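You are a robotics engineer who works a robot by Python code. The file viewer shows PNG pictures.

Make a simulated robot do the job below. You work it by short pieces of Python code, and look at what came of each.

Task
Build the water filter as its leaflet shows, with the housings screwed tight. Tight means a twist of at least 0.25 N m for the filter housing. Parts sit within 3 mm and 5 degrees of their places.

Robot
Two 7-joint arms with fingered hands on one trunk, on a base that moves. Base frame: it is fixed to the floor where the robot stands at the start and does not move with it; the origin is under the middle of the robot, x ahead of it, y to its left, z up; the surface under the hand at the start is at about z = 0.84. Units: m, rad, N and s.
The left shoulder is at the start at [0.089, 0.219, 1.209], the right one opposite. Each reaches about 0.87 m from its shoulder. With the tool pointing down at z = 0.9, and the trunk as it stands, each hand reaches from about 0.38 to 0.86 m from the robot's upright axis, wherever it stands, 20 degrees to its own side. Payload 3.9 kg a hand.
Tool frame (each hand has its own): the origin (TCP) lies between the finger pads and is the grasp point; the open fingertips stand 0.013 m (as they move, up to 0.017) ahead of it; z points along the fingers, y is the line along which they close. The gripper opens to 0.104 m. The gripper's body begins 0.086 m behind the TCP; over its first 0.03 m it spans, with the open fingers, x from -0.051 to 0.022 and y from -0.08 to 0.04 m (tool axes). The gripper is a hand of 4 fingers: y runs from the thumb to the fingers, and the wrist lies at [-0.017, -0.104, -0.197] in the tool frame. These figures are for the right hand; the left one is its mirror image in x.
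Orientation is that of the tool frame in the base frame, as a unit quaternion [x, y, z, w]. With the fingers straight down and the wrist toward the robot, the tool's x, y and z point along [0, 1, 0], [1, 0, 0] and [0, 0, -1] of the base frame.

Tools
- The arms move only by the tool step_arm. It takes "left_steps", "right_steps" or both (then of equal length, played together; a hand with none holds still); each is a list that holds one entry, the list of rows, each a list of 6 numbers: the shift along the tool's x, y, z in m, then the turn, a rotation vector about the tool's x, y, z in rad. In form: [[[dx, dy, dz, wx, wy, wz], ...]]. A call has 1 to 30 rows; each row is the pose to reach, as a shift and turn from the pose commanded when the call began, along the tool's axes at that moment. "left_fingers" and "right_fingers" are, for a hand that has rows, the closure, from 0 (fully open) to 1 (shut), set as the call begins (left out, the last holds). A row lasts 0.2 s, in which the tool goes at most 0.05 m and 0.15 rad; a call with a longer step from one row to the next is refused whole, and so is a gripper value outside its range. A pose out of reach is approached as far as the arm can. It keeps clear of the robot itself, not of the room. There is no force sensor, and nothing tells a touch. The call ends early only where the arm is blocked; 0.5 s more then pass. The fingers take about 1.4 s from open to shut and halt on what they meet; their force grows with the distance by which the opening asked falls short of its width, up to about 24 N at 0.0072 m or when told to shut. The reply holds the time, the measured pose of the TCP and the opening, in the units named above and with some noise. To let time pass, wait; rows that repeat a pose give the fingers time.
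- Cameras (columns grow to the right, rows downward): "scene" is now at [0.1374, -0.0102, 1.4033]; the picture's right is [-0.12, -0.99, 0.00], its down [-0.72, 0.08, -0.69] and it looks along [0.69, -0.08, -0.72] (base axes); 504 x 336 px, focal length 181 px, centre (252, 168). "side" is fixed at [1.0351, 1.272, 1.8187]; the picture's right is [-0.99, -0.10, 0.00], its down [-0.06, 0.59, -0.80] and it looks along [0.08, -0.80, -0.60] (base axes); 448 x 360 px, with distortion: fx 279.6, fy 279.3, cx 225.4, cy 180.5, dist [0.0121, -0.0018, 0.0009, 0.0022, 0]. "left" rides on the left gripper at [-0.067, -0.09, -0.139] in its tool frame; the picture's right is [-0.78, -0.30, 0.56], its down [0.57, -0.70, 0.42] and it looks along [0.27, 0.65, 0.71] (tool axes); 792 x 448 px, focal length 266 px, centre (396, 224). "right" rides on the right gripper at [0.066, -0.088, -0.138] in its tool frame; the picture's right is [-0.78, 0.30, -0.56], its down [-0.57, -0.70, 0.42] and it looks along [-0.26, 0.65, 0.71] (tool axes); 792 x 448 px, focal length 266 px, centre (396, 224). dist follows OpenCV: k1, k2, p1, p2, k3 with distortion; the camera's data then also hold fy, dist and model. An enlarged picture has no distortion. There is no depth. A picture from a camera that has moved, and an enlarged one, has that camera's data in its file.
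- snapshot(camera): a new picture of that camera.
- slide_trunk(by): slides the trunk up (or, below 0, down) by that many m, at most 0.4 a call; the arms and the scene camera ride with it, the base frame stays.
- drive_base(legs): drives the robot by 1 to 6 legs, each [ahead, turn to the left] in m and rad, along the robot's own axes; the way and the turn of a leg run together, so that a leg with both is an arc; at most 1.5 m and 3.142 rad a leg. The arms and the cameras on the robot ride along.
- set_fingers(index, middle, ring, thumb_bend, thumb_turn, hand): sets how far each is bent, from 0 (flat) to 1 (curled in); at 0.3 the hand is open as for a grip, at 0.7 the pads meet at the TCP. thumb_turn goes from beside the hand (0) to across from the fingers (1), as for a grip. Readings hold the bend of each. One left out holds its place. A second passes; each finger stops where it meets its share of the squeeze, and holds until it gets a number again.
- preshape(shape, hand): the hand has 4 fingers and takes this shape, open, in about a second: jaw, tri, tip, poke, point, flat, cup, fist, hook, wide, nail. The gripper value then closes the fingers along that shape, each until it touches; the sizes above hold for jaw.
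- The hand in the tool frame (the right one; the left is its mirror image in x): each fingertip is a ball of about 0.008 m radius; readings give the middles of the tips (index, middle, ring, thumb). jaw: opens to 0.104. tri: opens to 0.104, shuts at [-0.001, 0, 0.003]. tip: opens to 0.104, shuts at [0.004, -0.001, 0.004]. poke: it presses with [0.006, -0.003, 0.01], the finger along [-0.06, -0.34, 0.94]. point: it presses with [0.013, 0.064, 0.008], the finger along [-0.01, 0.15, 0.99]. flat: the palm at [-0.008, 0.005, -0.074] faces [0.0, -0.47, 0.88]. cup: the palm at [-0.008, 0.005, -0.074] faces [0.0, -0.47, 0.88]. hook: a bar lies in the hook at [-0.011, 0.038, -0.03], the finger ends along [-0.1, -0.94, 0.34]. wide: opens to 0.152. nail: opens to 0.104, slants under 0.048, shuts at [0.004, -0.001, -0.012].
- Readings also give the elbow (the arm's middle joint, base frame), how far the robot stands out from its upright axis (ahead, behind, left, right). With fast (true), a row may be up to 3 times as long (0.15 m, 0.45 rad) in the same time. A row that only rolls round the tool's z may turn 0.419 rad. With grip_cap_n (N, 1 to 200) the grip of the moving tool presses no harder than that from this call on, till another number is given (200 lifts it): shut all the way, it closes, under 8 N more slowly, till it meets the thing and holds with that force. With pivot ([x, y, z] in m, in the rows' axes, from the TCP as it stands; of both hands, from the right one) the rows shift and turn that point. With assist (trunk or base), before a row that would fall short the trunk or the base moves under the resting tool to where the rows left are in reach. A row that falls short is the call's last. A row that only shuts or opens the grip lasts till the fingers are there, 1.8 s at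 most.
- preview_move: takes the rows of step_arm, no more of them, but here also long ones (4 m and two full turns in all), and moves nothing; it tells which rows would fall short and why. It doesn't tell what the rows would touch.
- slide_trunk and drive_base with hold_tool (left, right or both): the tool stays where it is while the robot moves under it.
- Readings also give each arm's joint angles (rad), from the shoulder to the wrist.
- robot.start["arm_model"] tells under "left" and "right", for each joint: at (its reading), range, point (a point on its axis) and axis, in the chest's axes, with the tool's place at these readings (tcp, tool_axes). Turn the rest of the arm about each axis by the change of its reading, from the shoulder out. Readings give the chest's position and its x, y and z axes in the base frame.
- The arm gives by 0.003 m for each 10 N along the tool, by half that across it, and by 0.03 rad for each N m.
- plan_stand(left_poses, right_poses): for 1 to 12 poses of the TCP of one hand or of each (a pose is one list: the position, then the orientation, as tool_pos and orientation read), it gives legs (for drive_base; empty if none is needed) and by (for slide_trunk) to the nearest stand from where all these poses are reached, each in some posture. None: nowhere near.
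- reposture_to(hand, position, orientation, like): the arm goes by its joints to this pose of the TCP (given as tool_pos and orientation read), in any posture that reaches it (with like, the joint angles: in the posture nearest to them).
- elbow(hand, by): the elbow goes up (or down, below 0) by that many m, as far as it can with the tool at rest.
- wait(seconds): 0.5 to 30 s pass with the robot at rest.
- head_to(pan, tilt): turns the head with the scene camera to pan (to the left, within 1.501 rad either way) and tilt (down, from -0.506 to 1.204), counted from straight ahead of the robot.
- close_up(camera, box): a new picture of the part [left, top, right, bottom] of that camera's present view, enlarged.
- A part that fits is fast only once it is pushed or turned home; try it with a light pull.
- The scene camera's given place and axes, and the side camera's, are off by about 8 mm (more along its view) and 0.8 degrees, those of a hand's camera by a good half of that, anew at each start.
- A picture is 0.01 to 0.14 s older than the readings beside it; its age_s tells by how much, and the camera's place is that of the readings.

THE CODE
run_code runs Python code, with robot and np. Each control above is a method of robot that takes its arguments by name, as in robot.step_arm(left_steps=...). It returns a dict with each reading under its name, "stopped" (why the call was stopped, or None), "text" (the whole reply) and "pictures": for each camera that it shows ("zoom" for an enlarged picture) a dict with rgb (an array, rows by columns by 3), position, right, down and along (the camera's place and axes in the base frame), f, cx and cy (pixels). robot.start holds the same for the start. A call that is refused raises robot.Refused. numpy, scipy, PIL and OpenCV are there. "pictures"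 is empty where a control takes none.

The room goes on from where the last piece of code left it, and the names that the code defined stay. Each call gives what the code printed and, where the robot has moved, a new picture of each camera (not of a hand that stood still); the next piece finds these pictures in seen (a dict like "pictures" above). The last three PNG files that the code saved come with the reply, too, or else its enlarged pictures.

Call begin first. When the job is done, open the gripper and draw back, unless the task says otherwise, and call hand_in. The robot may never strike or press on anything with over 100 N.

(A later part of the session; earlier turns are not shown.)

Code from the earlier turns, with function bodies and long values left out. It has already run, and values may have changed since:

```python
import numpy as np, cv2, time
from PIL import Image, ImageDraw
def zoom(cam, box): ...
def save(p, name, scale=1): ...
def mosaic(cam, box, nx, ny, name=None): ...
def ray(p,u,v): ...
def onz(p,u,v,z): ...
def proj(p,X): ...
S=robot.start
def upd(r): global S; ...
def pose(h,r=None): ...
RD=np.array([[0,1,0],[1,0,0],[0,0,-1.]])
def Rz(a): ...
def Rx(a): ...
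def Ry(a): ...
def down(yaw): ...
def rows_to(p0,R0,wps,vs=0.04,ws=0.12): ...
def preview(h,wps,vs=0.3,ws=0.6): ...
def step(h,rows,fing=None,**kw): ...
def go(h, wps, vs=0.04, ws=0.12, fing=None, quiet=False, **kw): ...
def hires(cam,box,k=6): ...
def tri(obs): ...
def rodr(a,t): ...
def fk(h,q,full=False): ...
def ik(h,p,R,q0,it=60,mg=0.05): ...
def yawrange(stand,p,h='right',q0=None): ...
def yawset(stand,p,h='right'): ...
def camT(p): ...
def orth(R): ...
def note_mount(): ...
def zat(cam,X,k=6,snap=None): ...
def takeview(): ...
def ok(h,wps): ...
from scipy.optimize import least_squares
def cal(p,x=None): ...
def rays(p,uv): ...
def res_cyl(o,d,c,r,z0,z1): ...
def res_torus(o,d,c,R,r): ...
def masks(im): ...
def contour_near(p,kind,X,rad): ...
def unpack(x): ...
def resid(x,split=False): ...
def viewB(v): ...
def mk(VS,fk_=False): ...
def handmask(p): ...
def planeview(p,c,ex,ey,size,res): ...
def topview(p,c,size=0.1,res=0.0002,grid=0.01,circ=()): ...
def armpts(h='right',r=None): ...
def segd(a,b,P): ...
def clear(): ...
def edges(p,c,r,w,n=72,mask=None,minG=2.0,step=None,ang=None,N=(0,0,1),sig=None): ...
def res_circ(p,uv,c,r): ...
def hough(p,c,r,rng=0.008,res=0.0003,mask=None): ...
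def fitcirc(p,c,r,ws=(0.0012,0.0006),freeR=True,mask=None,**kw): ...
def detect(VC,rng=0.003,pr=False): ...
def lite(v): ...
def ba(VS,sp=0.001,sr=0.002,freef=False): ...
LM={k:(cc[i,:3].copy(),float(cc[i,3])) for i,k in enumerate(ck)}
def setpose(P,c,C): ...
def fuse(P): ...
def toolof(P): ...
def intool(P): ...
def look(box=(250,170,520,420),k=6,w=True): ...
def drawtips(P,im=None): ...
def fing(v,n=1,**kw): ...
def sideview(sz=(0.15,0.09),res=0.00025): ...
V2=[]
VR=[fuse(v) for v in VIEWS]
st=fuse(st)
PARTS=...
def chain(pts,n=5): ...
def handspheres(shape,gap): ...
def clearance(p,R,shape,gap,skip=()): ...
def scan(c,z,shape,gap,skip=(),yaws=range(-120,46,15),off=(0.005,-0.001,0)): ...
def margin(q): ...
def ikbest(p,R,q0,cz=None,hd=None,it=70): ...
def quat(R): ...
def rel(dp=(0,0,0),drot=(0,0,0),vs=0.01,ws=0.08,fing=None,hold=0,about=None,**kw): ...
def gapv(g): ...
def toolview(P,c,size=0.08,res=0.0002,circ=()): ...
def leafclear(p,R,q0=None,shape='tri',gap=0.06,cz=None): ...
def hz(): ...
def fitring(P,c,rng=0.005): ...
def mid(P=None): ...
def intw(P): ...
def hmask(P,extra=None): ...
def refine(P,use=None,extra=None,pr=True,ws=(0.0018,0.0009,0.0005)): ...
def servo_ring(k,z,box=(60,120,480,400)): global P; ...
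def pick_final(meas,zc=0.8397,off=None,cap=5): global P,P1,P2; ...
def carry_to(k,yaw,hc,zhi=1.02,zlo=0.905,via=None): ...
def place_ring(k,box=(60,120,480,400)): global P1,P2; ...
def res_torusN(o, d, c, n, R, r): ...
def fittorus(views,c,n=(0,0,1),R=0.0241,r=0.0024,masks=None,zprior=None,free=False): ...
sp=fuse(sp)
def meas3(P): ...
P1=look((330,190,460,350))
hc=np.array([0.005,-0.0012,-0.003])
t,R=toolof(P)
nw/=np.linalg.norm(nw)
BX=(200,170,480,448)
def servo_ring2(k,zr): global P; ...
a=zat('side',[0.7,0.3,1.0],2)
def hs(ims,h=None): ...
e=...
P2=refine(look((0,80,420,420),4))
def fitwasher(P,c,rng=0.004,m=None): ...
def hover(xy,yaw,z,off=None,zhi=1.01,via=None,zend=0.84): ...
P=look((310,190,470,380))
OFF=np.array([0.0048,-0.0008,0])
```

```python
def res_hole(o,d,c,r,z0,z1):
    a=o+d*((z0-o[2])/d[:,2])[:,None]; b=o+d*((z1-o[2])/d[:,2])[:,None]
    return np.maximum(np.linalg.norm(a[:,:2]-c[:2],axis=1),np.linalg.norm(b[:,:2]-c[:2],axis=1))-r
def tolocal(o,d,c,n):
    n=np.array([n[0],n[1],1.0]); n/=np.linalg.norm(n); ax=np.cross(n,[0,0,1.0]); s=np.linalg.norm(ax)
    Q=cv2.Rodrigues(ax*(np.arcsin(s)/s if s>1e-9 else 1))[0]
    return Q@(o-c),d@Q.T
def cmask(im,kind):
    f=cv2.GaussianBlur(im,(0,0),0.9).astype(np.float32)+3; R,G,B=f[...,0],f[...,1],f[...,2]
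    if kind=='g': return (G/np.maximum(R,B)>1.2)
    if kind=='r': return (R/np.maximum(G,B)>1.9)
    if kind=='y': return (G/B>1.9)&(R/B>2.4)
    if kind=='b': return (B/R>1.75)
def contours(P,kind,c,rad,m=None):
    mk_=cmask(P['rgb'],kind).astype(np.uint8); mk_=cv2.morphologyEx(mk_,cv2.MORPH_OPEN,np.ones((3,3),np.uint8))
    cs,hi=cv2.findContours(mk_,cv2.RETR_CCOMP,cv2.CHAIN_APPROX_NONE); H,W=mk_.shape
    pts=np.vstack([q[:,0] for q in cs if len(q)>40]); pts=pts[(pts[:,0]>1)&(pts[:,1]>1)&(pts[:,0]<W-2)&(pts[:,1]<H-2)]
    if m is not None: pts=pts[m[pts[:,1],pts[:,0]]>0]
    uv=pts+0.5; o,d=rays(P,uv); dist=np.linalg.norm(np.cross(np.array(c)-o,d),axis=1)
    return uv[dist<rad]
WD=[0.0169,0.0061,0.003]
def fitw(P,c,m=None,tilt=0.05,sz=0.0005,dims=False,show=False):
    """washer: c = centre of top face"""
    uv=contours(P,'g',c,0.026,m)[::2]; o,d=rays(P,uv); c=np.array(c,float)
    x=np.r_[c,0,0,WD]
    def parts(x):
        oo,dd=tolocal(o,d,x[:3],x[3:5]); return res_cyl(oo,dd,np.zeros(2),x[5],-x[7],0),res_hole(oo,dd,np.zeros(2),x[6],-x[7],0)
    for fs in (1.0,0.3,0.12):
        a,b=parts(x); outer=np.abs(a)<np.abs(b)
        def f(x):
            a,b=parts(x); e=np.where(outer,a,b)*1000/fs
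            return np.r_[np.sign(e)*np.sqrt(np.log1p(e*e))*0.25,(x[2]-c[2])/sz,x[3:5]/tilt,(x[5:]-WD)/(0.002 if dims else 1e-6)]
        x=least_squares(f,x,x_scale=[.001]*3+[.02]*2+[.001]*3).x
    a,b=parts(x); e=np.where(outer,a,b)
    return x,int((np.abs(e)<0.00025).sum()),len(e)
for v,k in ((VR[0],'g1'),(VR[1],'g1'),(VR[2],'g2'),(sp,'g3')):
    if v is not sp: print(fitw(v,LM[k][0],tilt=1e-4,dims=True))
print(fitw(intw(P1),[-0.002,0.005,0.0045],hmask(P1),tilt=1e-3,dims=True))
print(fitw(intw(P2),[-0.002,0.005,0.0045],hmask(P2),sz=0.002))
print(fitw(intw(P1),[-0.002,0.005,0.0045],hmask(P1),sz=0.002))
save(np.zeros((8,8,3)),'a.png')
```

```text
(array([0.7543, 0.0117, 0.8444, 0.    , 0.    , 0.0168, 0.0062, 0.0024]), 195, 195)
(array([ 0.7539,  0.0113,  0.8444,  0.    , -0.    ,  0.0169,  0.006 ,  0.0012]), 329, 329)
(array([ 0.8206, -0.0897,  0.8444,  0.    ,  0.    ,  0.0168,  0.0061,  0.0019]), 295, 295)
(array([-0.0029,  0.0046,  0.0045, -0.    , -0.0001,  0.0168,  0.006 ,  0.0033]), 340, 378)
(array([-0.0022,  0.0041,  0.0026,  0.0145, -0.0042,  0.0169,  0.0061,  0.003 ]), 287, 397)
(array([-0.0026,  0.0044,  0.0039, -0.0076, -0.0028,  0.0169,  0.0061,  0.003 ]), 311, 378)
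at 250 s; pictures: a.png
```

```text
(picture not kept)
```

```python
def heldw(P,c0=None):
    x,a,b=fitw(intw(P),RD@hc if c0 is None else c0,hmask(P),sz=0.0015); return x,a,b
def servo_w(k,ztop,box,gain=1.0):
    global P,hc
    P=refine(look(box,5),extra=np.array([[*hc,0.018]]),pr=False); t,R=toolof(P); x,a,b=heldw(P); hc=RD@x[:3]
    e=t+R@hc-LM[k][0]; print('held',x[:5],a,b,'err mm',(e[:2]*1000).round(2),'top z %.4f'%(e[2]+LM[k][0][2]),'tcp %.4f inl %.2f'%(t[2],P.get('inl',0)))
    if ztop is not None: rel([-e[0]*gain,-e[1]*gain,ztop-e[2]-LM[k][0][2]],vs=0.006)
    return e
def align_w(k,box):
    servo_w(k,0.8985,box); e=servo_w(k,None,box)
    for i in range(4):
        if np.linalg.norm(e[:2])<0.0007: break
        rel([-e[0]*0.7,-e[1]*0.7,0]); e=servo_w(k,None,box)
    return e
hc=RD@np.array([-0.0023,0.0042,0.003])
carry_to('s3',-15,hc,zlo=0.91)
BX=(100,170,480,400)
e=align_w('s3',BX)
save(hs([topview(P,[*LM['s3'][0][:2],0.8925],0.06,0.00012,circ=(0.0052,)),topview(P,[*LM['s2'][0][:2],0.8925],0.06,0.00012,circ=(0.0052,))]),'a.png')
```

```text
elbow [ 0.56  -0.062  1.231] leaf 0.209 q [0.939, 1.136, -0.916, 0.967, -2.29, 1.173, -1.944]
right at [0.8882 0.1772 0.9118] err mm [ 0.7 -2.6  1.8] deg [ 0.07 -0.09  0.05] gap 0.0267 t 256.4
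elbow [ 0.557 -0.051  1.212] leaf 0.195 q [0.904, 1.07, -0.941, 0.887, -2.316, 1.091, -1.922]
held [-0.0026  0.004   0.0028  0.021   0.008 ] 241 324 err mm [ 0.84 -2.35] top z 0.9157 tcp 0.9129 inl 0.95
held [-0.0027  0.0042  0.0031  0.0134 -0.0148] 203 322 err mm [-1.11  0.72] top z 0.8995 tcp 0.8964 inl 0.98
held [-0.0029  0.0043  0.0033  0.0163 -0.0149] 203 322 err mm [-1.14  0.82] top z 0.8997 tcp 0.8965 inl 0.99
held [-0.003   0.0044  0.0035  0.0207 -0.0132] 199 322 err mm [-0.2  1.1] top z 0.8998 tcp 0.8963 inl 0.99
held [-0.0032  0.0045  0.0037  0.0224 -0.0147] 208 323 err mm [-0.24  0.27] top z 0.8998 tcp 0.8961 inl 0.98
at 261 s; pictures: scene, right, side, a.png
```

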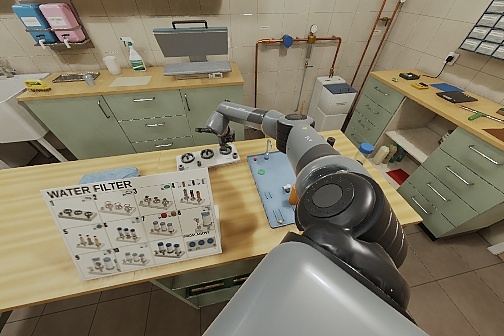

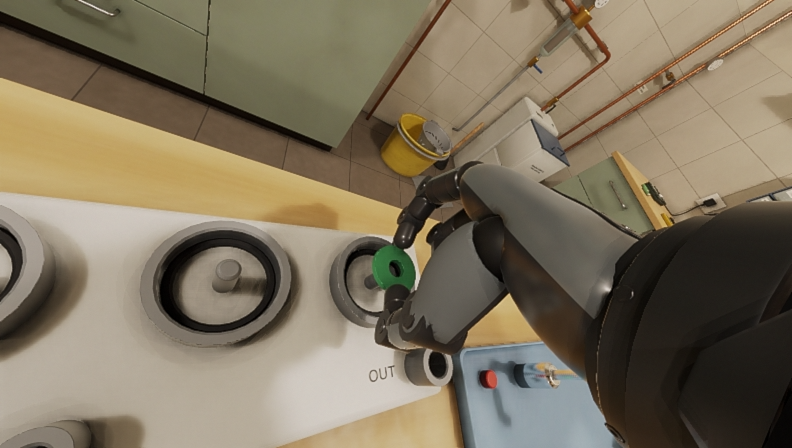

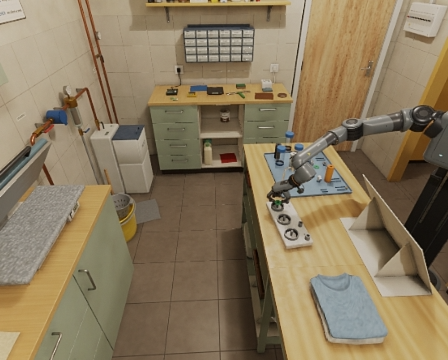

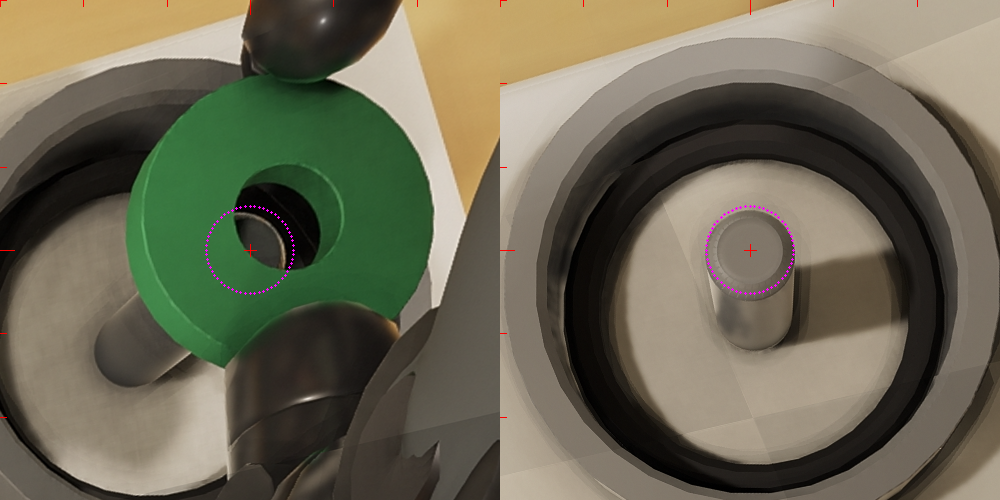

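```python
def thread_w(k,box):
    global P2
    ims=[]; z0=hc[2]
    for z in (0.8955,0.891,0.886,0.881):
        t,R=toolof(P); e=t+R@hc-LM[k][0]
        rel([-e[0]*0.5,-e[1]*0.5,z-e[2]-LM[k][0][2]],vs=0.003); e=servo_w(k,None,box)
        ims.append(topview(P,[*LM[k][0][:2],z],0.06,0.0002))
        if abs(hc[2]-z0)>0.002: print('washer moved in hand'); save(hs(ims),'a.png'); return False
    save(hs(ims),'a.png'); return True
thread_w('s3',BX)
```

```text
held [-0.0036  0.0046  0.0043  0.0196 -0.0145] 223 328 err mm [-0.44  1.01] top z 0.8958 tcp 0.8915 inl 0.99
held [-0.0038  0.0048  0.0047  0.0137 -0.0035] 209 338 err mm [-0.86  0.81] top z 0.8914 tcp 0.8867 inl 0.99
held [-0.0039  0.0049  0.0048  0.0209 -0.021 ] 234 369 err mm [-0.8   0.84] top z 0.8866 tcp 0.8818 inl 0.97
held [-0.004   0.0049  0.0047  0.014  -0.03  ] 235 379 err mm [-0.77  0.7 ] top z 0.8810 tcp 0.8764 inl 0.98
at 266 s; pictures: scene, right, side, a.png
```

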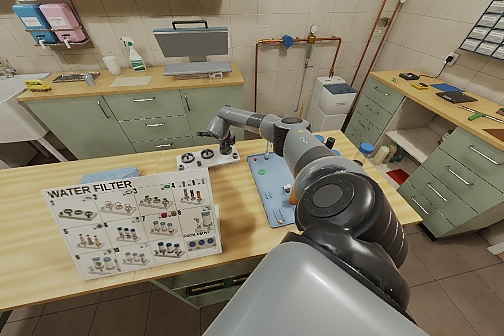

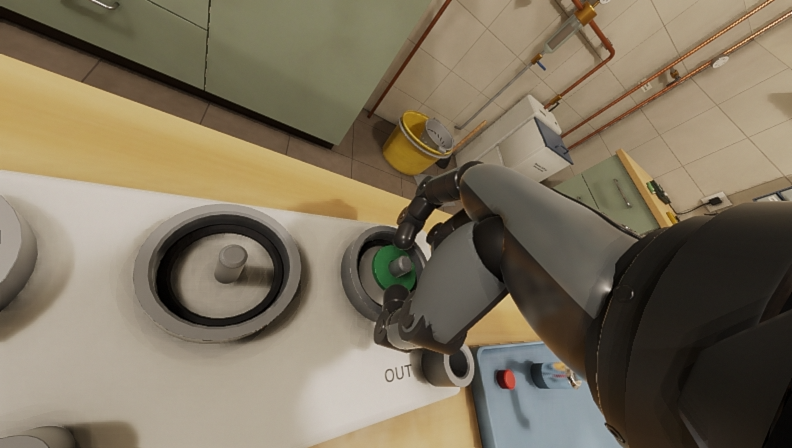

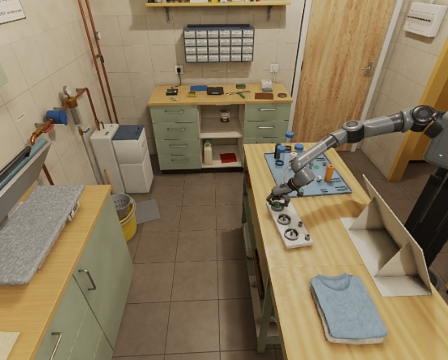

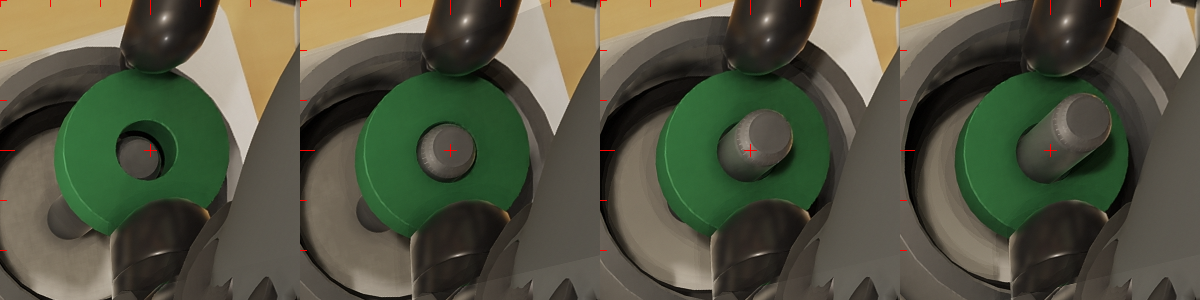

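```python
def release_w(k,box):
    global P2
    fing(gapv(0.035),2); rel([0,0,0.04],vs=0.01)
    P2=refine(look(box,5),pr=False); x=fitw(P2,[*LM[k][0][:2],0.867],hmask(P2),sz=0.004); print(x[0][:3]-LM[k][0],x)
    return topview(P2,[*LM[k][0][:2],0.867],0.08,0.0002,circ=(0.0169,))
save(release_w('s3',BX),'a.png')
```

```text
[ 0.0004 -0.0001 -0.0114] (array([ 0.8868,  0.1844,  0.8666, -0.0009,  0.0242,  0.0169,  0.0061,  0.003 ]), 289, 395)
at 269 s; pictures: scene, right, side, a.png
```

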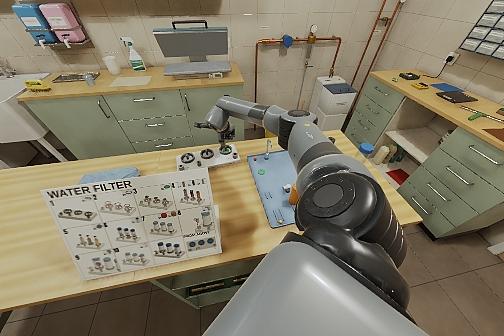

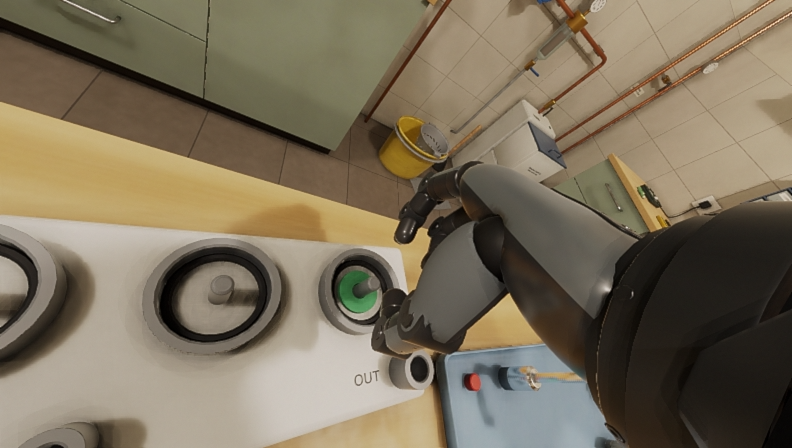

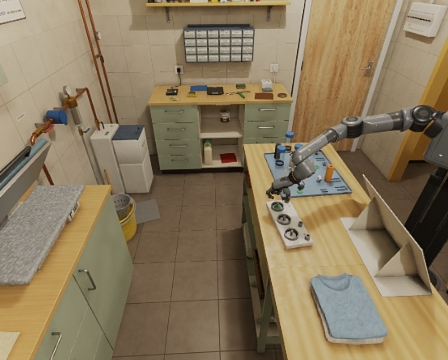

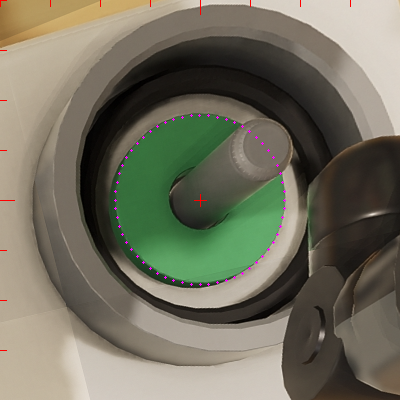

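```python
ims=[topview(VR[i],[0.78,0.01,0.851],0.2,0.0004) for i in (0,1,4)]
ims2=[topview(VR[i],[0.82,-0.025,0.94],0.1,0.0002) for i in (0,1,3)]
save(np.vstack([hs(ims),hs(ims2)]),'a.png')
```

```text
at 269 s; pictures: a.png
```

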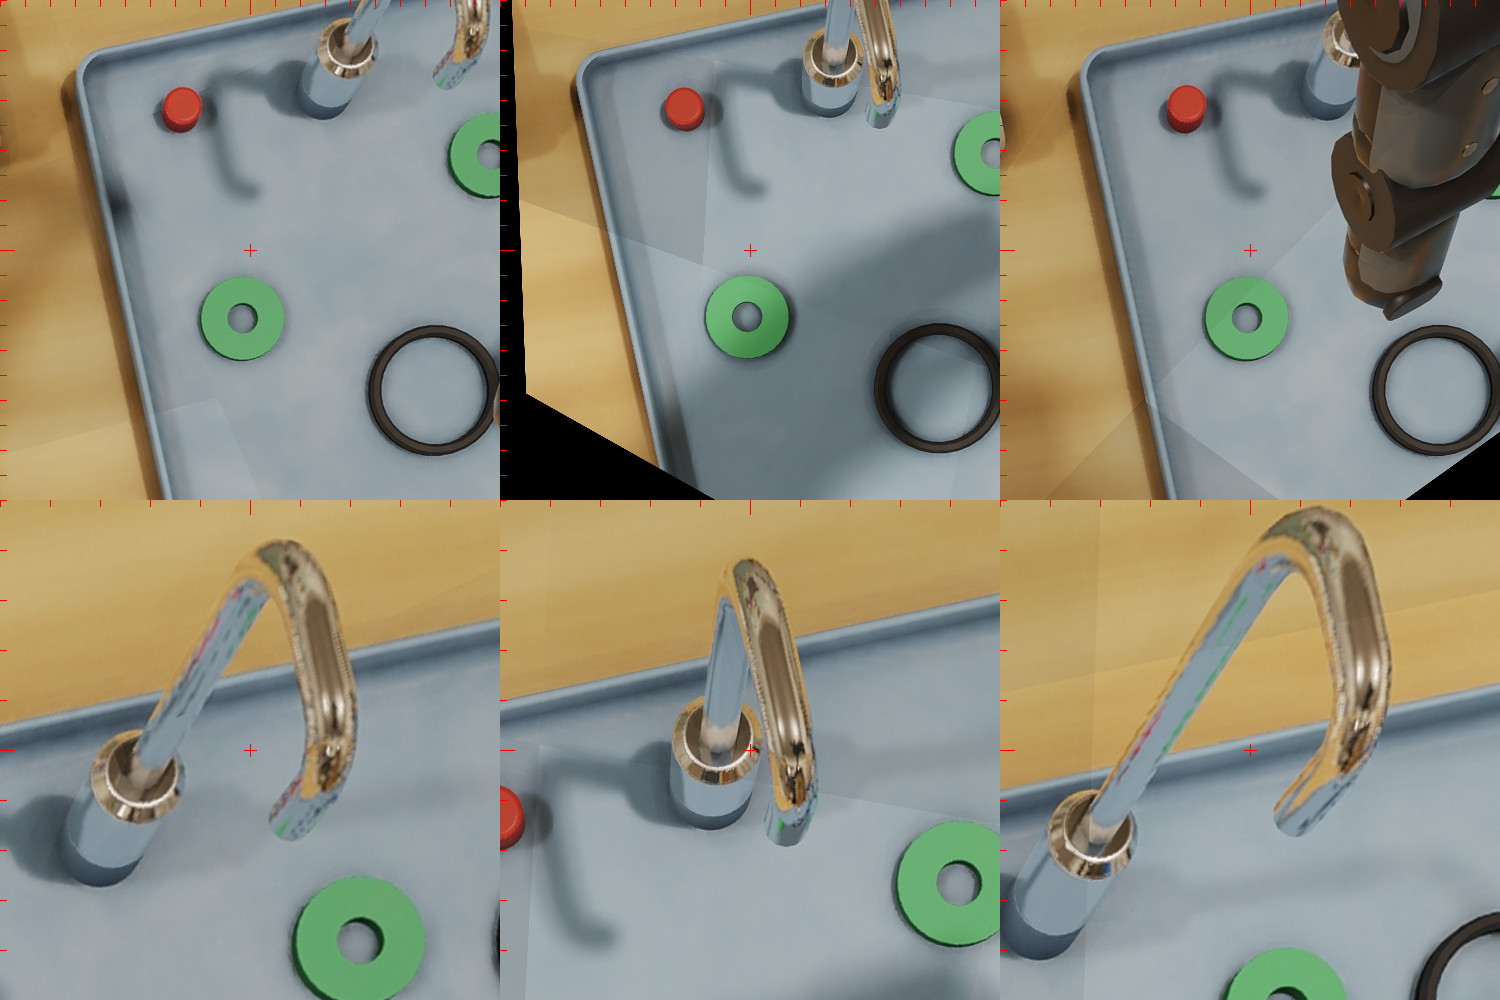

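```python
PARTS['spout']=[0.807,-0.033,0.0045,0.965]; PARTS['spout2']=[0.827,-0.027,0.006,0.967]
scan(LM['g1'][0],0.84,'nail',0.036,yaws=range(-30,1,4))
fing(gapv(0.036),1)
bk=Rz(-18)@np.array([-0.02,0,0])
hover(LM['g1'][0]+bk,-18,0.868)
P=look((310,150,470,380))
mw=lambda P,k: fitw(P,LM[k][0],hmask(P),tilt=1e-3,sz=1e-4)[0][:3]
print(fitw(P,LM['g1'][0],hmask(P),tilt=1e-3,sz=1e-4))
OFF=np.array([0.0046,-0.0015,0])
pick_final(lambda P: mw(P,'g1'),zc=0.8385)
print(heldw(P1,[-0.002,0.0045,0.004]),heldw(P2,[-0.002,0.0045,0.004]))
```

```text
-30:6spout -26:9spout2 -22:9spout -18:9spout -14:7spout -10:3spout -6:0spout -2:-1spout
right at [0.7338 0.0086 0.8651] err mm [-0.8 -3.9 -2.9] deg [-0.13  0.19 -0.23] gap 0.0353 t 274.3
elbow [ 0.51  -0.205  1.289] leaf 0.201 q [0.466, 1.669, -1.028, 1.761, -2.332, 0.988, -1.342]
(array([ 0.7534,  0.0118,  0.8443,  0.0003, -0.0003,  0.0169,  0.0061,  0.003 ]), 377, 496)
off mm [-1.7  1.1] z 0.8517
off mm [-0.2 -0.4] z 0.8515
down z 0.8405
down z 0.8399
0.0287 [0.0096, 0.0202, -0.0117] [-0.0006, -0.0226, -0.0145]
0.0265 [0.7523 0.0076 0.8396] [0.754  0.0069 0.8638]
(array([-0.0023,  0.004 ,  0.004 , -0.0117,  0.0022,  0.0169,  0.0061,  0.003 ]), 315, 380) (array([-0.0035,  0.0043,  0.0037, -0.0126,  0.005 ,  0.0169,  0.0061,  0.003 ]), 265, 384)
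at 283 s; pictures: scene, right, side, a.png
```

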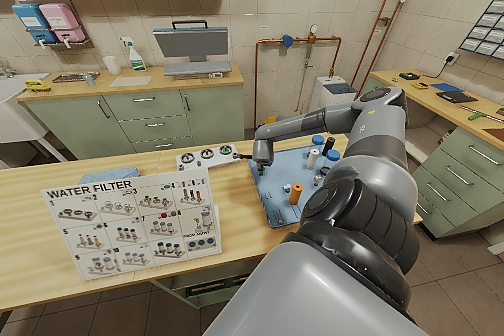

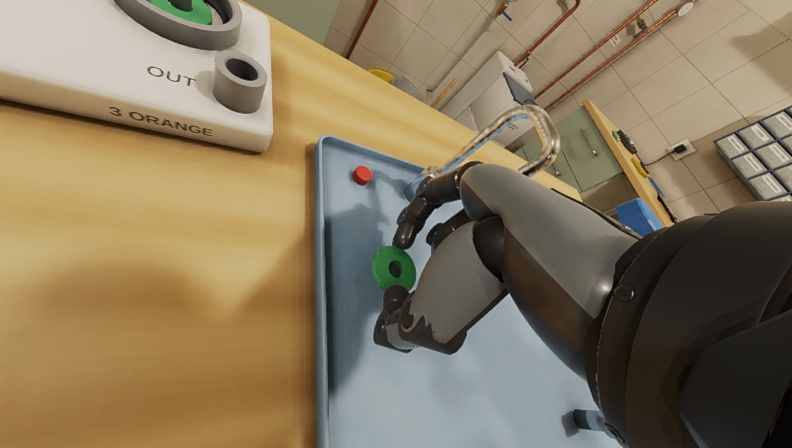

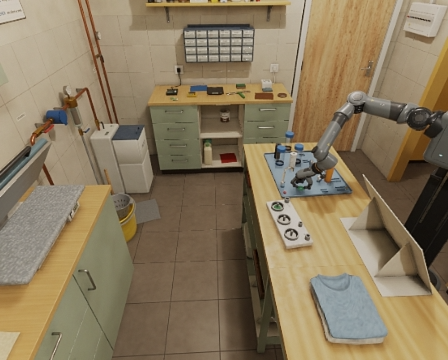

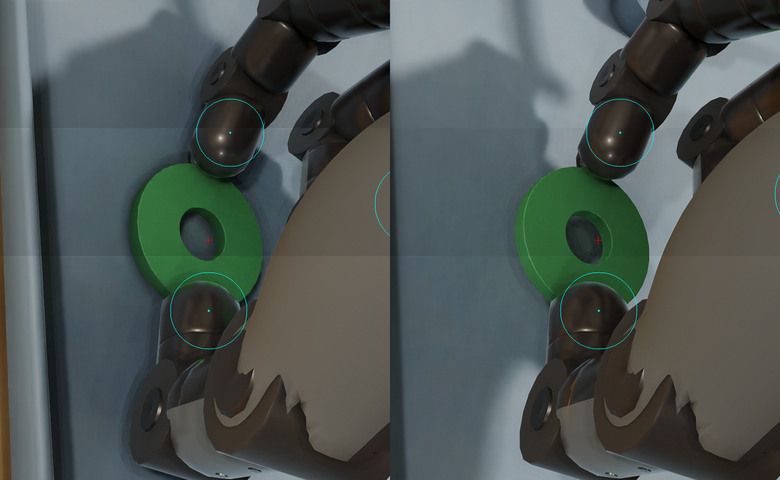

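```python
def heldw(P,c0=None):
    c=np.array(RD@hc if c0 is None else c0); c[2]=0.0038
    return fitw(intw(P),c,hmask(P),sz=0.0003)
hc=RD@np.array([-0.0035,0.0043,0.0038])
rel(bk+[0,0,0.005])
carry_to('s2',3,hc,zlo=0.91)
BX=(100,170,480,420)
e=align_w('s2',BX)
assert np.linalg.norm(e[:2])<0.0012
if thread_w('s2',BX):
    a=np.array(Image.open('a.png')); save(hs([a,release_w('s2',BX)],300),'a.png')
```

```text
elbow [ 0.561 -0.024  1.222] leaf 0.172 q [1.012, 1.026, -0.953, 0.934, -2.25, 1.059, -2.166]
elbow [ 0.556 -0.012  1.203] leaf 0.154 q [0.979, 0.956, -0.979, 0.852, -2.279, 0.977, -2.145]
held [-0.0038  0.0043  0.0038 -0.01    0.0232] 236 318 err mm [-2.26 -0.02] top z 0.9144 tcp 0.9106 inl 0.98
held [-0.0039  0.0043  0.0038 -0.0179  0.0155] 215 308 err mm [ 1.29 -0.03] top z 0.8986 tcp 0.8947 inl 0.97
held [-0.0039  0.0043  0.0038 -0.0196  0.0136] 223 310 err mm [0.44 0.02] top z 0.8985 tcp 0.8947 inl 0.97
held [-0.0039  0.0042  0.0038 -0.0233  0.0015] 246 303 err mm [-0.06  0.76] top z 0.8962 tcp 0.8923 inl 0.98
held [-0.0032  0.0044  0.0038 -0.017   0.0039] 220 322 err mm [-0.17  0.41] top z 0.8907 tcp 0.8869 inl 0.98
held [-0.0031  0.0044  0.0038 -0.0113 -0.0031] 218 358 err mm [-0.19  0.26] top z 0.8863 tcp 0.8825 inl 0.95
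held [-0.0032  0.0044  0.0038 -0.0109 -0.011 ] 223 366 err mm [-0.14  0.28] top z 0.8820 tcp 0.8782 inl 0.96
[ 0.0007  0.     -0.0111] (array([0.8601, 0.2753, 0.8669, 0.0006, 0.0097, 0.0169, 0.0061, 0.003 ]), 276, 399)
at 301 s; pictures: scene, right, side, a.png
```

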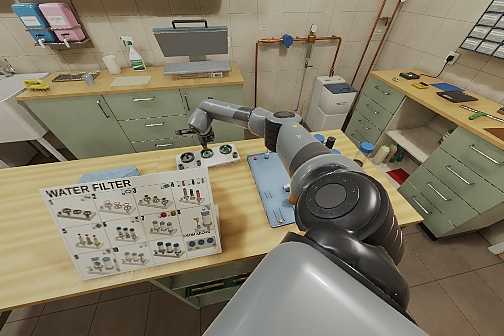

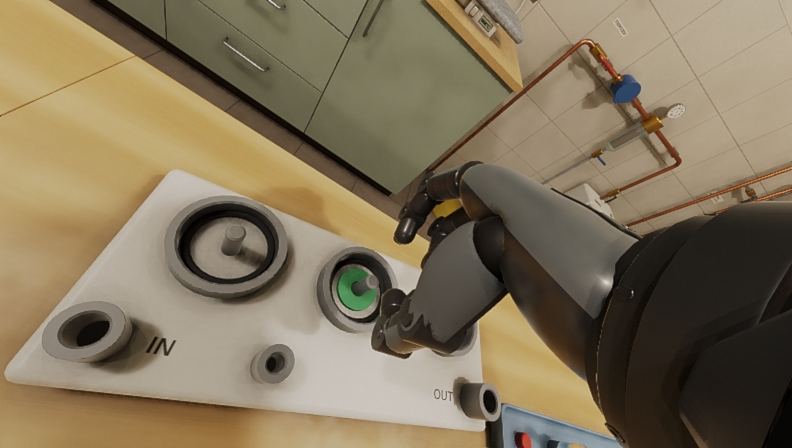

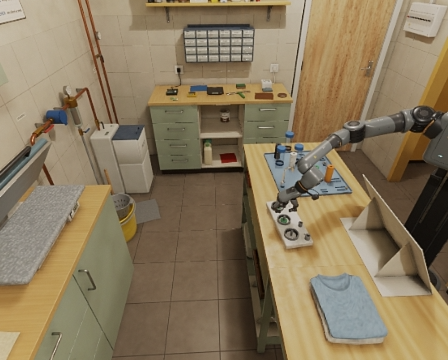

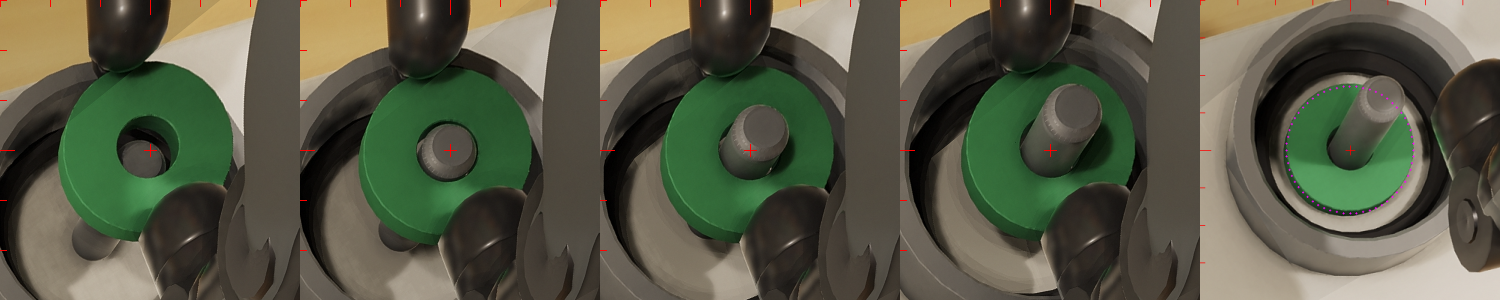

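```python
scan(LM['g3'][0],0.84,'nail',0.036,yaws=range(-80,-49,3))
fing(gapv(0.036),1)
hover(LM['g3'][0],-63,0.875,via=[((0.84,0.24,1.01),down(0)),((0.72,-0.12,1.01),down(-45))],zhi=1.0)
P=look((250,150,620,448),4); print(fitw(P,LM['g3'][0],hmask(P),tilt=1e-3,sz=1e-4))
a=zat('side',[0.62,-0.25,0.88],6)
save(hs([P['rgb'],a['rgb']],600),'a.png')
```

```text
-80:5c2 -77:5c2 -74:6c2 -71:7c2 -68:8c2 -65:9c2 -62:10c2 -59:11c1f -56:9c1f -53:7c1f -50:5c1f
elbow [ 0.451 -0.234  1.39 ] leaf 0.362 q [0.344, 2.1, -1.424, 1.932, -2.133, 0.81, -0.717]
(array([ 0.6251, -0.2461,  0.8444,  0.    ,  0.0001,  0.0169,  0.0061,  0.003 ]), 230, 273)
at 308 s; pictures: scene, right, side, a.png
```

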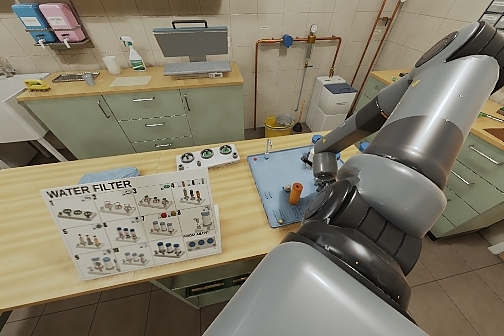

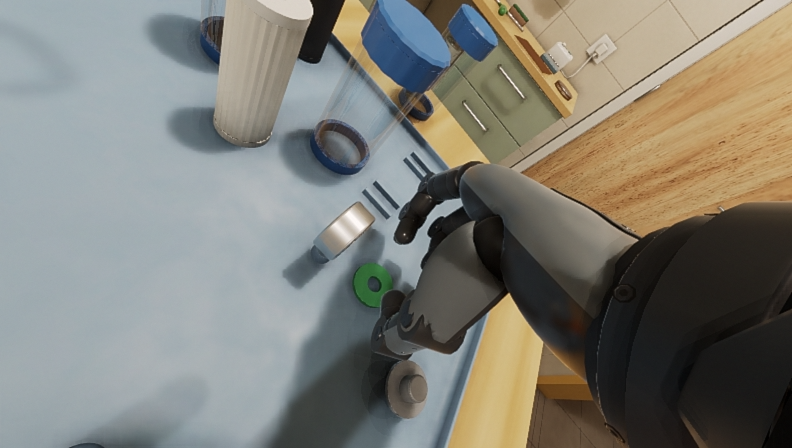

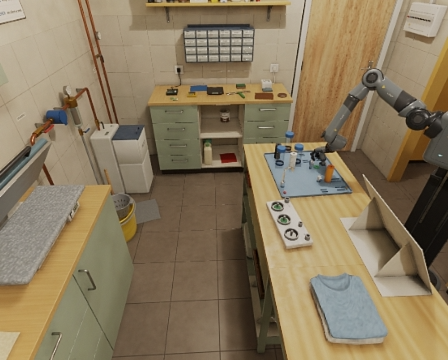

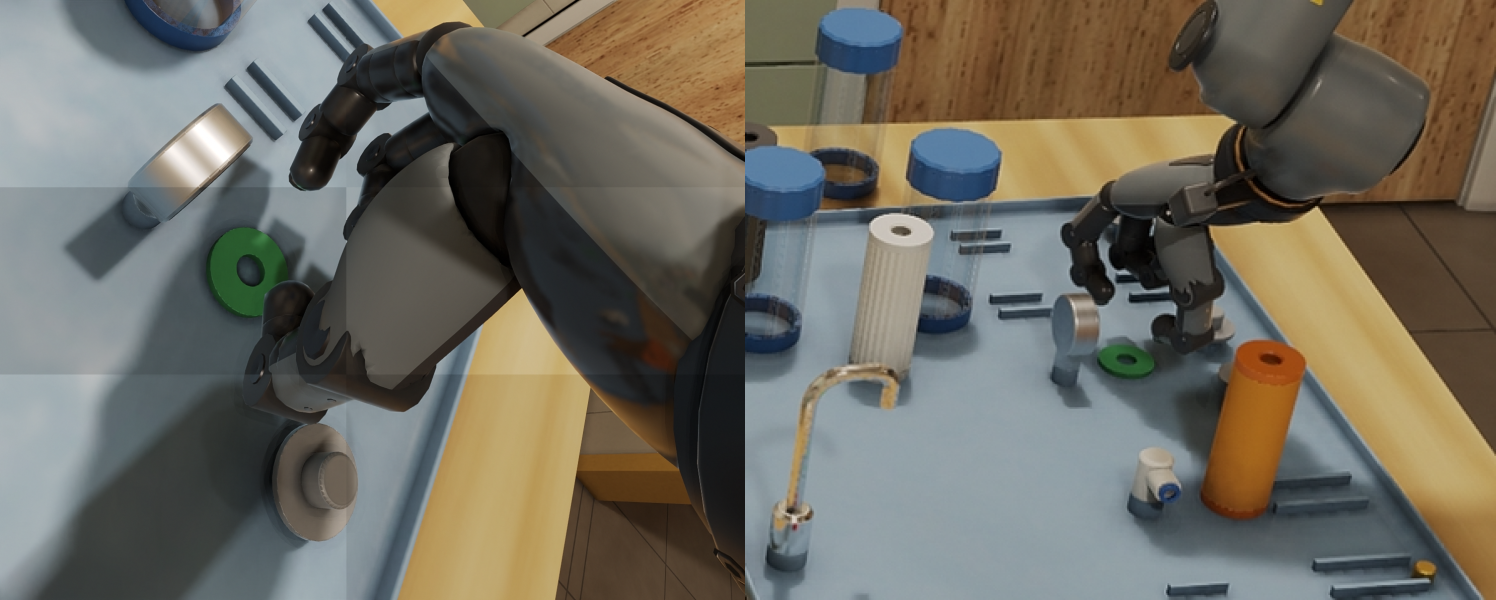

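```python
pick_final(lambda P: mw(P,'g3'),zc=0.8385)
print(heldw(P1,[-0.002,0.0045,0.004]),heldw(P2,[-0.002,0.0045,0.004]))
```

```text
off mm [-0.7 -0.7] z 0.8504
down z 0.8392
0.028 [0.0094, 0.0199, -0.0114] [0.001, -0.0238, -0.0127]
0.0273 [ 0.6227 -0.2477  0.8399] [ 0.6228 -0.249   0.8653]
(array([-0.0024,  0.0032,  0.0038, -0.013 , -0.0037,  0.0169,  0.0061,  0.003 ]), 288, 385) (array([-0.0027,  0.0033,  0.0038, -0.0124,  0.0084,  0.0169,  0.0061,  0.003 ]), 298, 373)
at 315 s; pictures: scene, right, side, a.png
```

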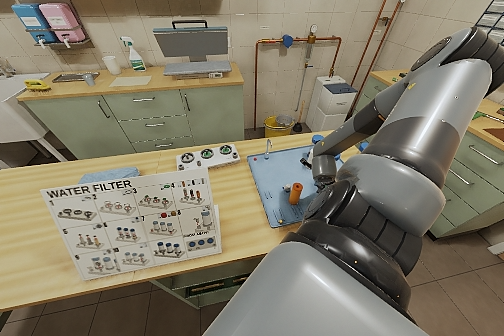

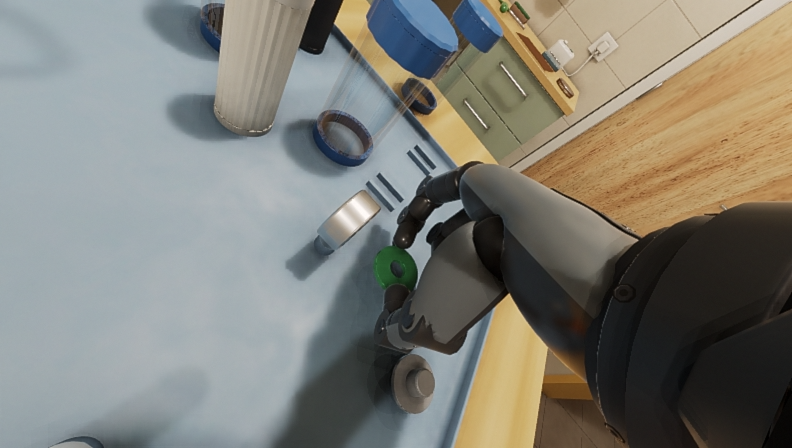

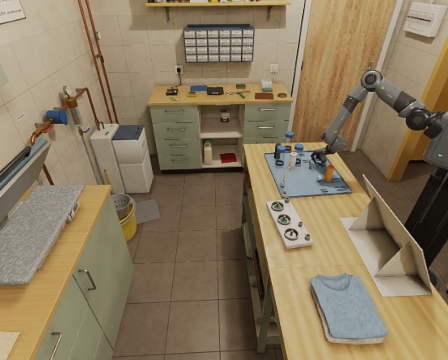

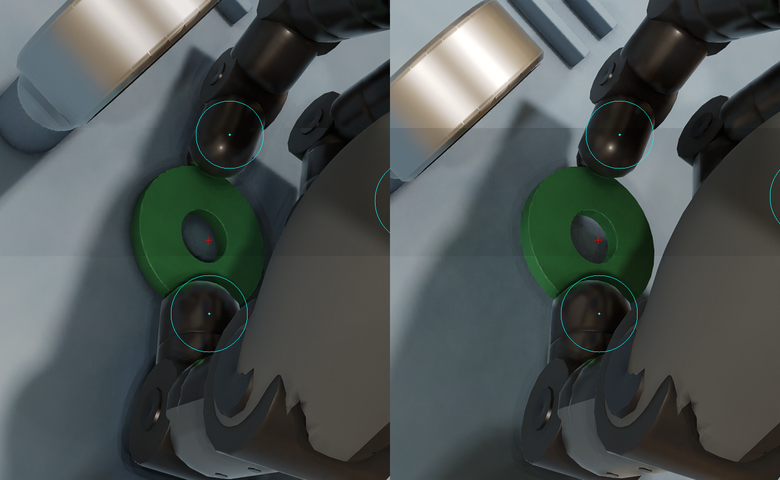

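```python
hc=RD@np.array([-0.0027,0.0033,0.0038])
rel([0,0,0.135],vs=0.025)
go('right',[((0.72,-0.12,1.01),down(-45)),((0.80,0.1,1.01),down(-5))],vs=0.03,ws=0.1,quiet=True)
carry_to('s1',15,hc,zhi=1.0,zlo=0.91)
BX=(200,170,480,448)
e=align_w('s1',BX); print(clear())
assert np.linalg.norm(e[:2])<0.0012
if thread_w('s1',BX):
    print(clear()); a=np.array(Image.open('a.png')); save(hs([a,release_w('s1',BX)],300),'a.png')
```

```text
elbow [0.55  0.04  1.217] leaf 0.135 q [1.114, 0.813, -0.944, 0.74, -2.253, 0.991, -2.358]
elbow [0.539 0.057 1.198] leaf 0.106 q [1.082, 0.73, -0.967, 0.623, -2.276, 0.887, -2.358]
held [-0.0028  0.0038  0.0038 -0.0053  0.0577] 203 318 err mm [0.3  1.74] top z 0.9147 tcp 0.9109 inl 0.99
held [-0.0029  0.0039  0.0038 -0.0087  0.0264] 205 316 err mm [ 0.28 -0.81] top z 0.8986 tcp 0.8947 inl 0.98
held [-0.0029  0.0039  0.0038 -0.0082  0.0265] 211 319 err mm [ 0.39 -0.56] top z 0.8984 tcp 0.8946 inl 0.97
elbow [0.535 0.061 1.192] leaf 0.099 q [1.07, 0.705, -0.969, 0.579, -2.278, 0.848, -2.365]
held [-0.0026  0.0038  0.0038  0.0055  0.0108] 225 314 err mm [0.22 0.07] top z 0.8960 tcp 0.8922 inl 0.98
held [-0.0039  0.0038  0.0038 -0.0361  0.0231] 205 346 err mm [-1.15  0.07] top z 0.8896 tcp 0.8858 inl 0.99
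held [-0.0042  0.0036  0.0038 -0.0447  0.0287] 204 354 err mm [-1.29 -0.05] top z 0.8868 tcp 0.8830 inl 0.99
held [-0.0046  0.0036  0.0039 -0.0452  0.0136] 206 358 err mm [-1.08  0.17] top z 0.8819 tcp 0.8780 inl 0.99
elbow [0.529 0.073 1.187] leaf 0.088 q [1.072, 0.651, -0.965, 0.485, -2.276, 0.801, -2.396]
[ 0.0009 -0.0005 -0.0109] (array([ 0.8332,  0.3656,  0.8671, -0.003 ,  0.0038,  0.0169,  0.0061,  0.003 ]), 270, 386)
at 334 s; pictures: scene, right, side, a.png
```

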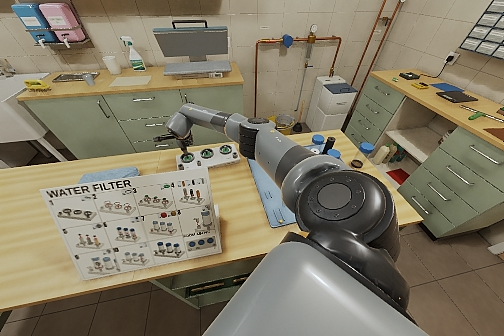

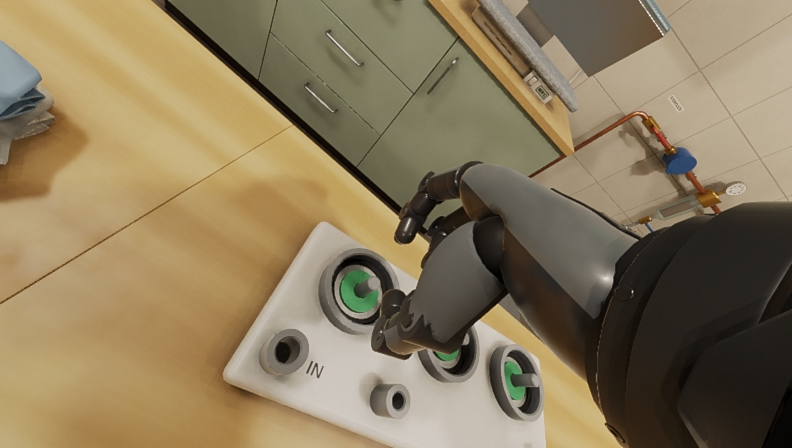

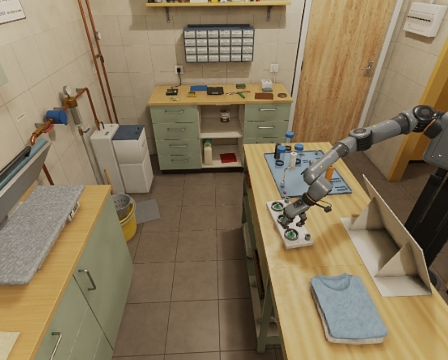

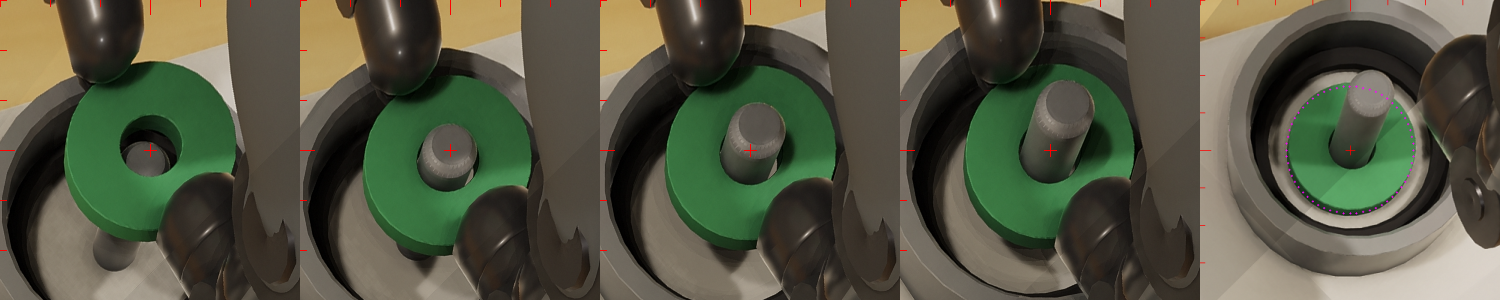

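```python
def fitmulti(views,c,r,ws=(0.0015,0.0008,0.0005),rng=0.003):
    x=np.r_[c,r]
    obs=[]
    for v in views:
        c1=hough(v,x[:3],x[3],rng)[0]; f=fitcirc(v,c1,r,ws=ws)
        if f: obs.append((v,f[2])); print('  ',f[0],round(f[1]*1000,2),len(f[2]))
    s=least_squares(lambda x: np.concatenate([res_circ(v,uv,x[:3],x[3]) for v,uv in obs])*1000,x,x_scale=0.001)
    return s.x
print('white',fitmulti([VR[2],V2[0],VR[1]],[0.7794,-0.2273,0.938],0.018))
print('black',fitmulti([V2[0],V2[1],VR[2]],[0.8686,-0.3358,0.937],0.018))
print('orange',fitmulti([VR[2],st],[0.5846,-0.1085,0.937],0.018))
ims=[topview(V2[0],[0.7794,-0.2273,0.938],0.06,0.00015,circ=(0.018,0.006)),topview(V2[1],[0.8686,-0.3358,0.937],0.06,0.00015,circ=(0.018,0.006)),topview(VR[2],[0.7794,-0.2273,0.8414],0.06,0.00015,circ=(0.018,)),topview(V2[1],[0.8686,-0.3358,0.8414],0.06,0.00015,circ=(0.018,))]
save(hs(ims),'a.png')
for k in ('white','black','orange'): print(k,end=' '); scan(PARTS[k],0.928,'tri',0.056,skip=(k,),off=(0,0,0),yaws=range(-105,31,15))
```

```text
[ 0.7793 -0.2289  0.938 ] 18.96 71
   [ 0.7788 -0.2279  0.938 ] 19.04 72
   [ 0.7798 -0.23    0.938 ] 19.03 72
white [ 0.779  -0.2276  0.9406  0.0188]
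   [ 0.867  -0.3361  0.937 ] 18.99 69
   [ 0.8676 -0.3359  0.937 ] 19.05 71
   [ 0.8671 -0.3369  0.937 ] 18.9 67
black [ 0.8666 -0.3357  0.9382  0.0189]
   [ 0.5869 -0.1073  0.937 ] 18.62 35
   [ 0.5845 -0.1081  0.937 ] 18.69 61
orange [ 0.5854 -0.1075  0.9348  0.0188]
white -105:-10h2 -90:-9h2 -75:-7h2 -60:-7h2 -45:-8h3 -30:-8h3 -15:-8h3 0:-7h3 15:-7h3 30:-6h3
black -105:0h3 -90:-6h3 -75:-7h3 -60:-2h3 -45:6h3 -30:17h3 -15:28h3 0:39h3 15:35h3 30:25h3
orange -105:48elbow -90:53elbow -75:57elbow -60:51elbow -45:46elbow -30:42elbow -15:39elbow 0:39elbow 15:39elbow 30:39elbow
at 334 s; pictures: a.png
```

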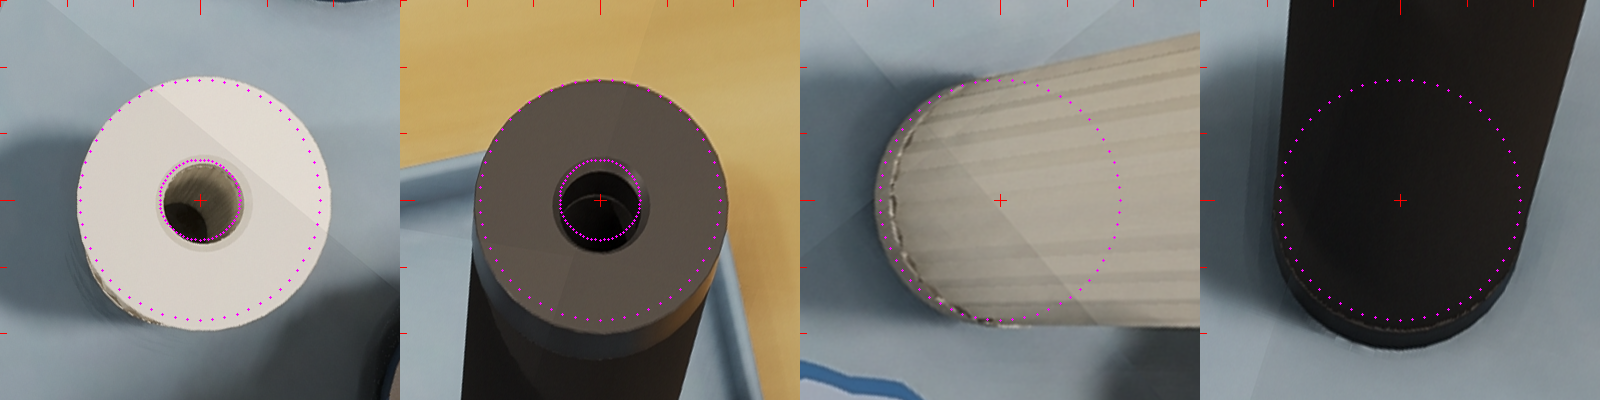

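```python
PARTS['white']=[0.779,-0.2277,0.019,0.939]; PARTS['black']=[0.8665,-0.3357,0.019,0.939]; PARTS['orange']=[0.585,-0.108,0.019,0.939]
print('h3',end=' '); scan(PARTS['h3'],0.952,'tri',0.076,skip=('h3',),off=(0,0,0),yaws=range(-75,16,10))
print('park',end=' '); scan((0.735,-0.085),0.952,'tri',0.076,skip=('h3',),off=(0,0,0),yaws=range(-75,16,10))
for k in ('white','black'): print(k,end=' '); scan(PARTS[k],0.928,'tri',0.056,skip=(k,'h3'),off=(0,0,0),yaws=range(-75,31,10))
rel([0,0,0.08],vs=0.025)
upd(robot.preshape(shape='tri',hand='right')); fing(gapv(0.076),1,grip_cap_n=8)
hover(PARTS['h3'][:2],-30,0.995,off=np.zeros(3),zhi=1.01,via=[((0.83,0.2,1.01),down(0))],zend=0.95)
P=look((270,200,480,420))
def fithous(P,c,r=0.0263,zb=0.8414):
    return topview(P,[*c[:2],0.959],0.08,0.0002,circ=(0.0262,)),topview(P,[*c[:2],zb],0.08,0.0002,circ=(r,))
save(hs(fithous(P,PARTS['h3'])),'a.png')
```

```text
h3 -75:5black -65:5black -55:7black -45:11black -35:12white -25:10white -15:11white -5:14white 5:20white 15:25h2
park -75:67white -65:66white -55:67white -45:70white -35:62spout -25:53spout -15:43spout -5:33spout 5:24spout 15:18spout
white -75:-7h2 -65:-7h2 -55:-5h2 -45:0h2 -35:2h2 -25:5h2 -15:8h2 -5:11h2 5:15h2 15:12h2 25:5h2
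black -75:62h1 -65:62h2 -55:55h2 -45:49h2 -35:45h2 -25:43h2 -15:43h2 -5:45h2 5:48h2 15:54h2 25:60h2
elbow [ 0.465 -0.231  1.373] leaf 0.393 q [0.361, 2.035, -1.271, 1.222, -1.283, 0.506, -2.278]
at 343 s; pictures: scene, right, side, a.png
```

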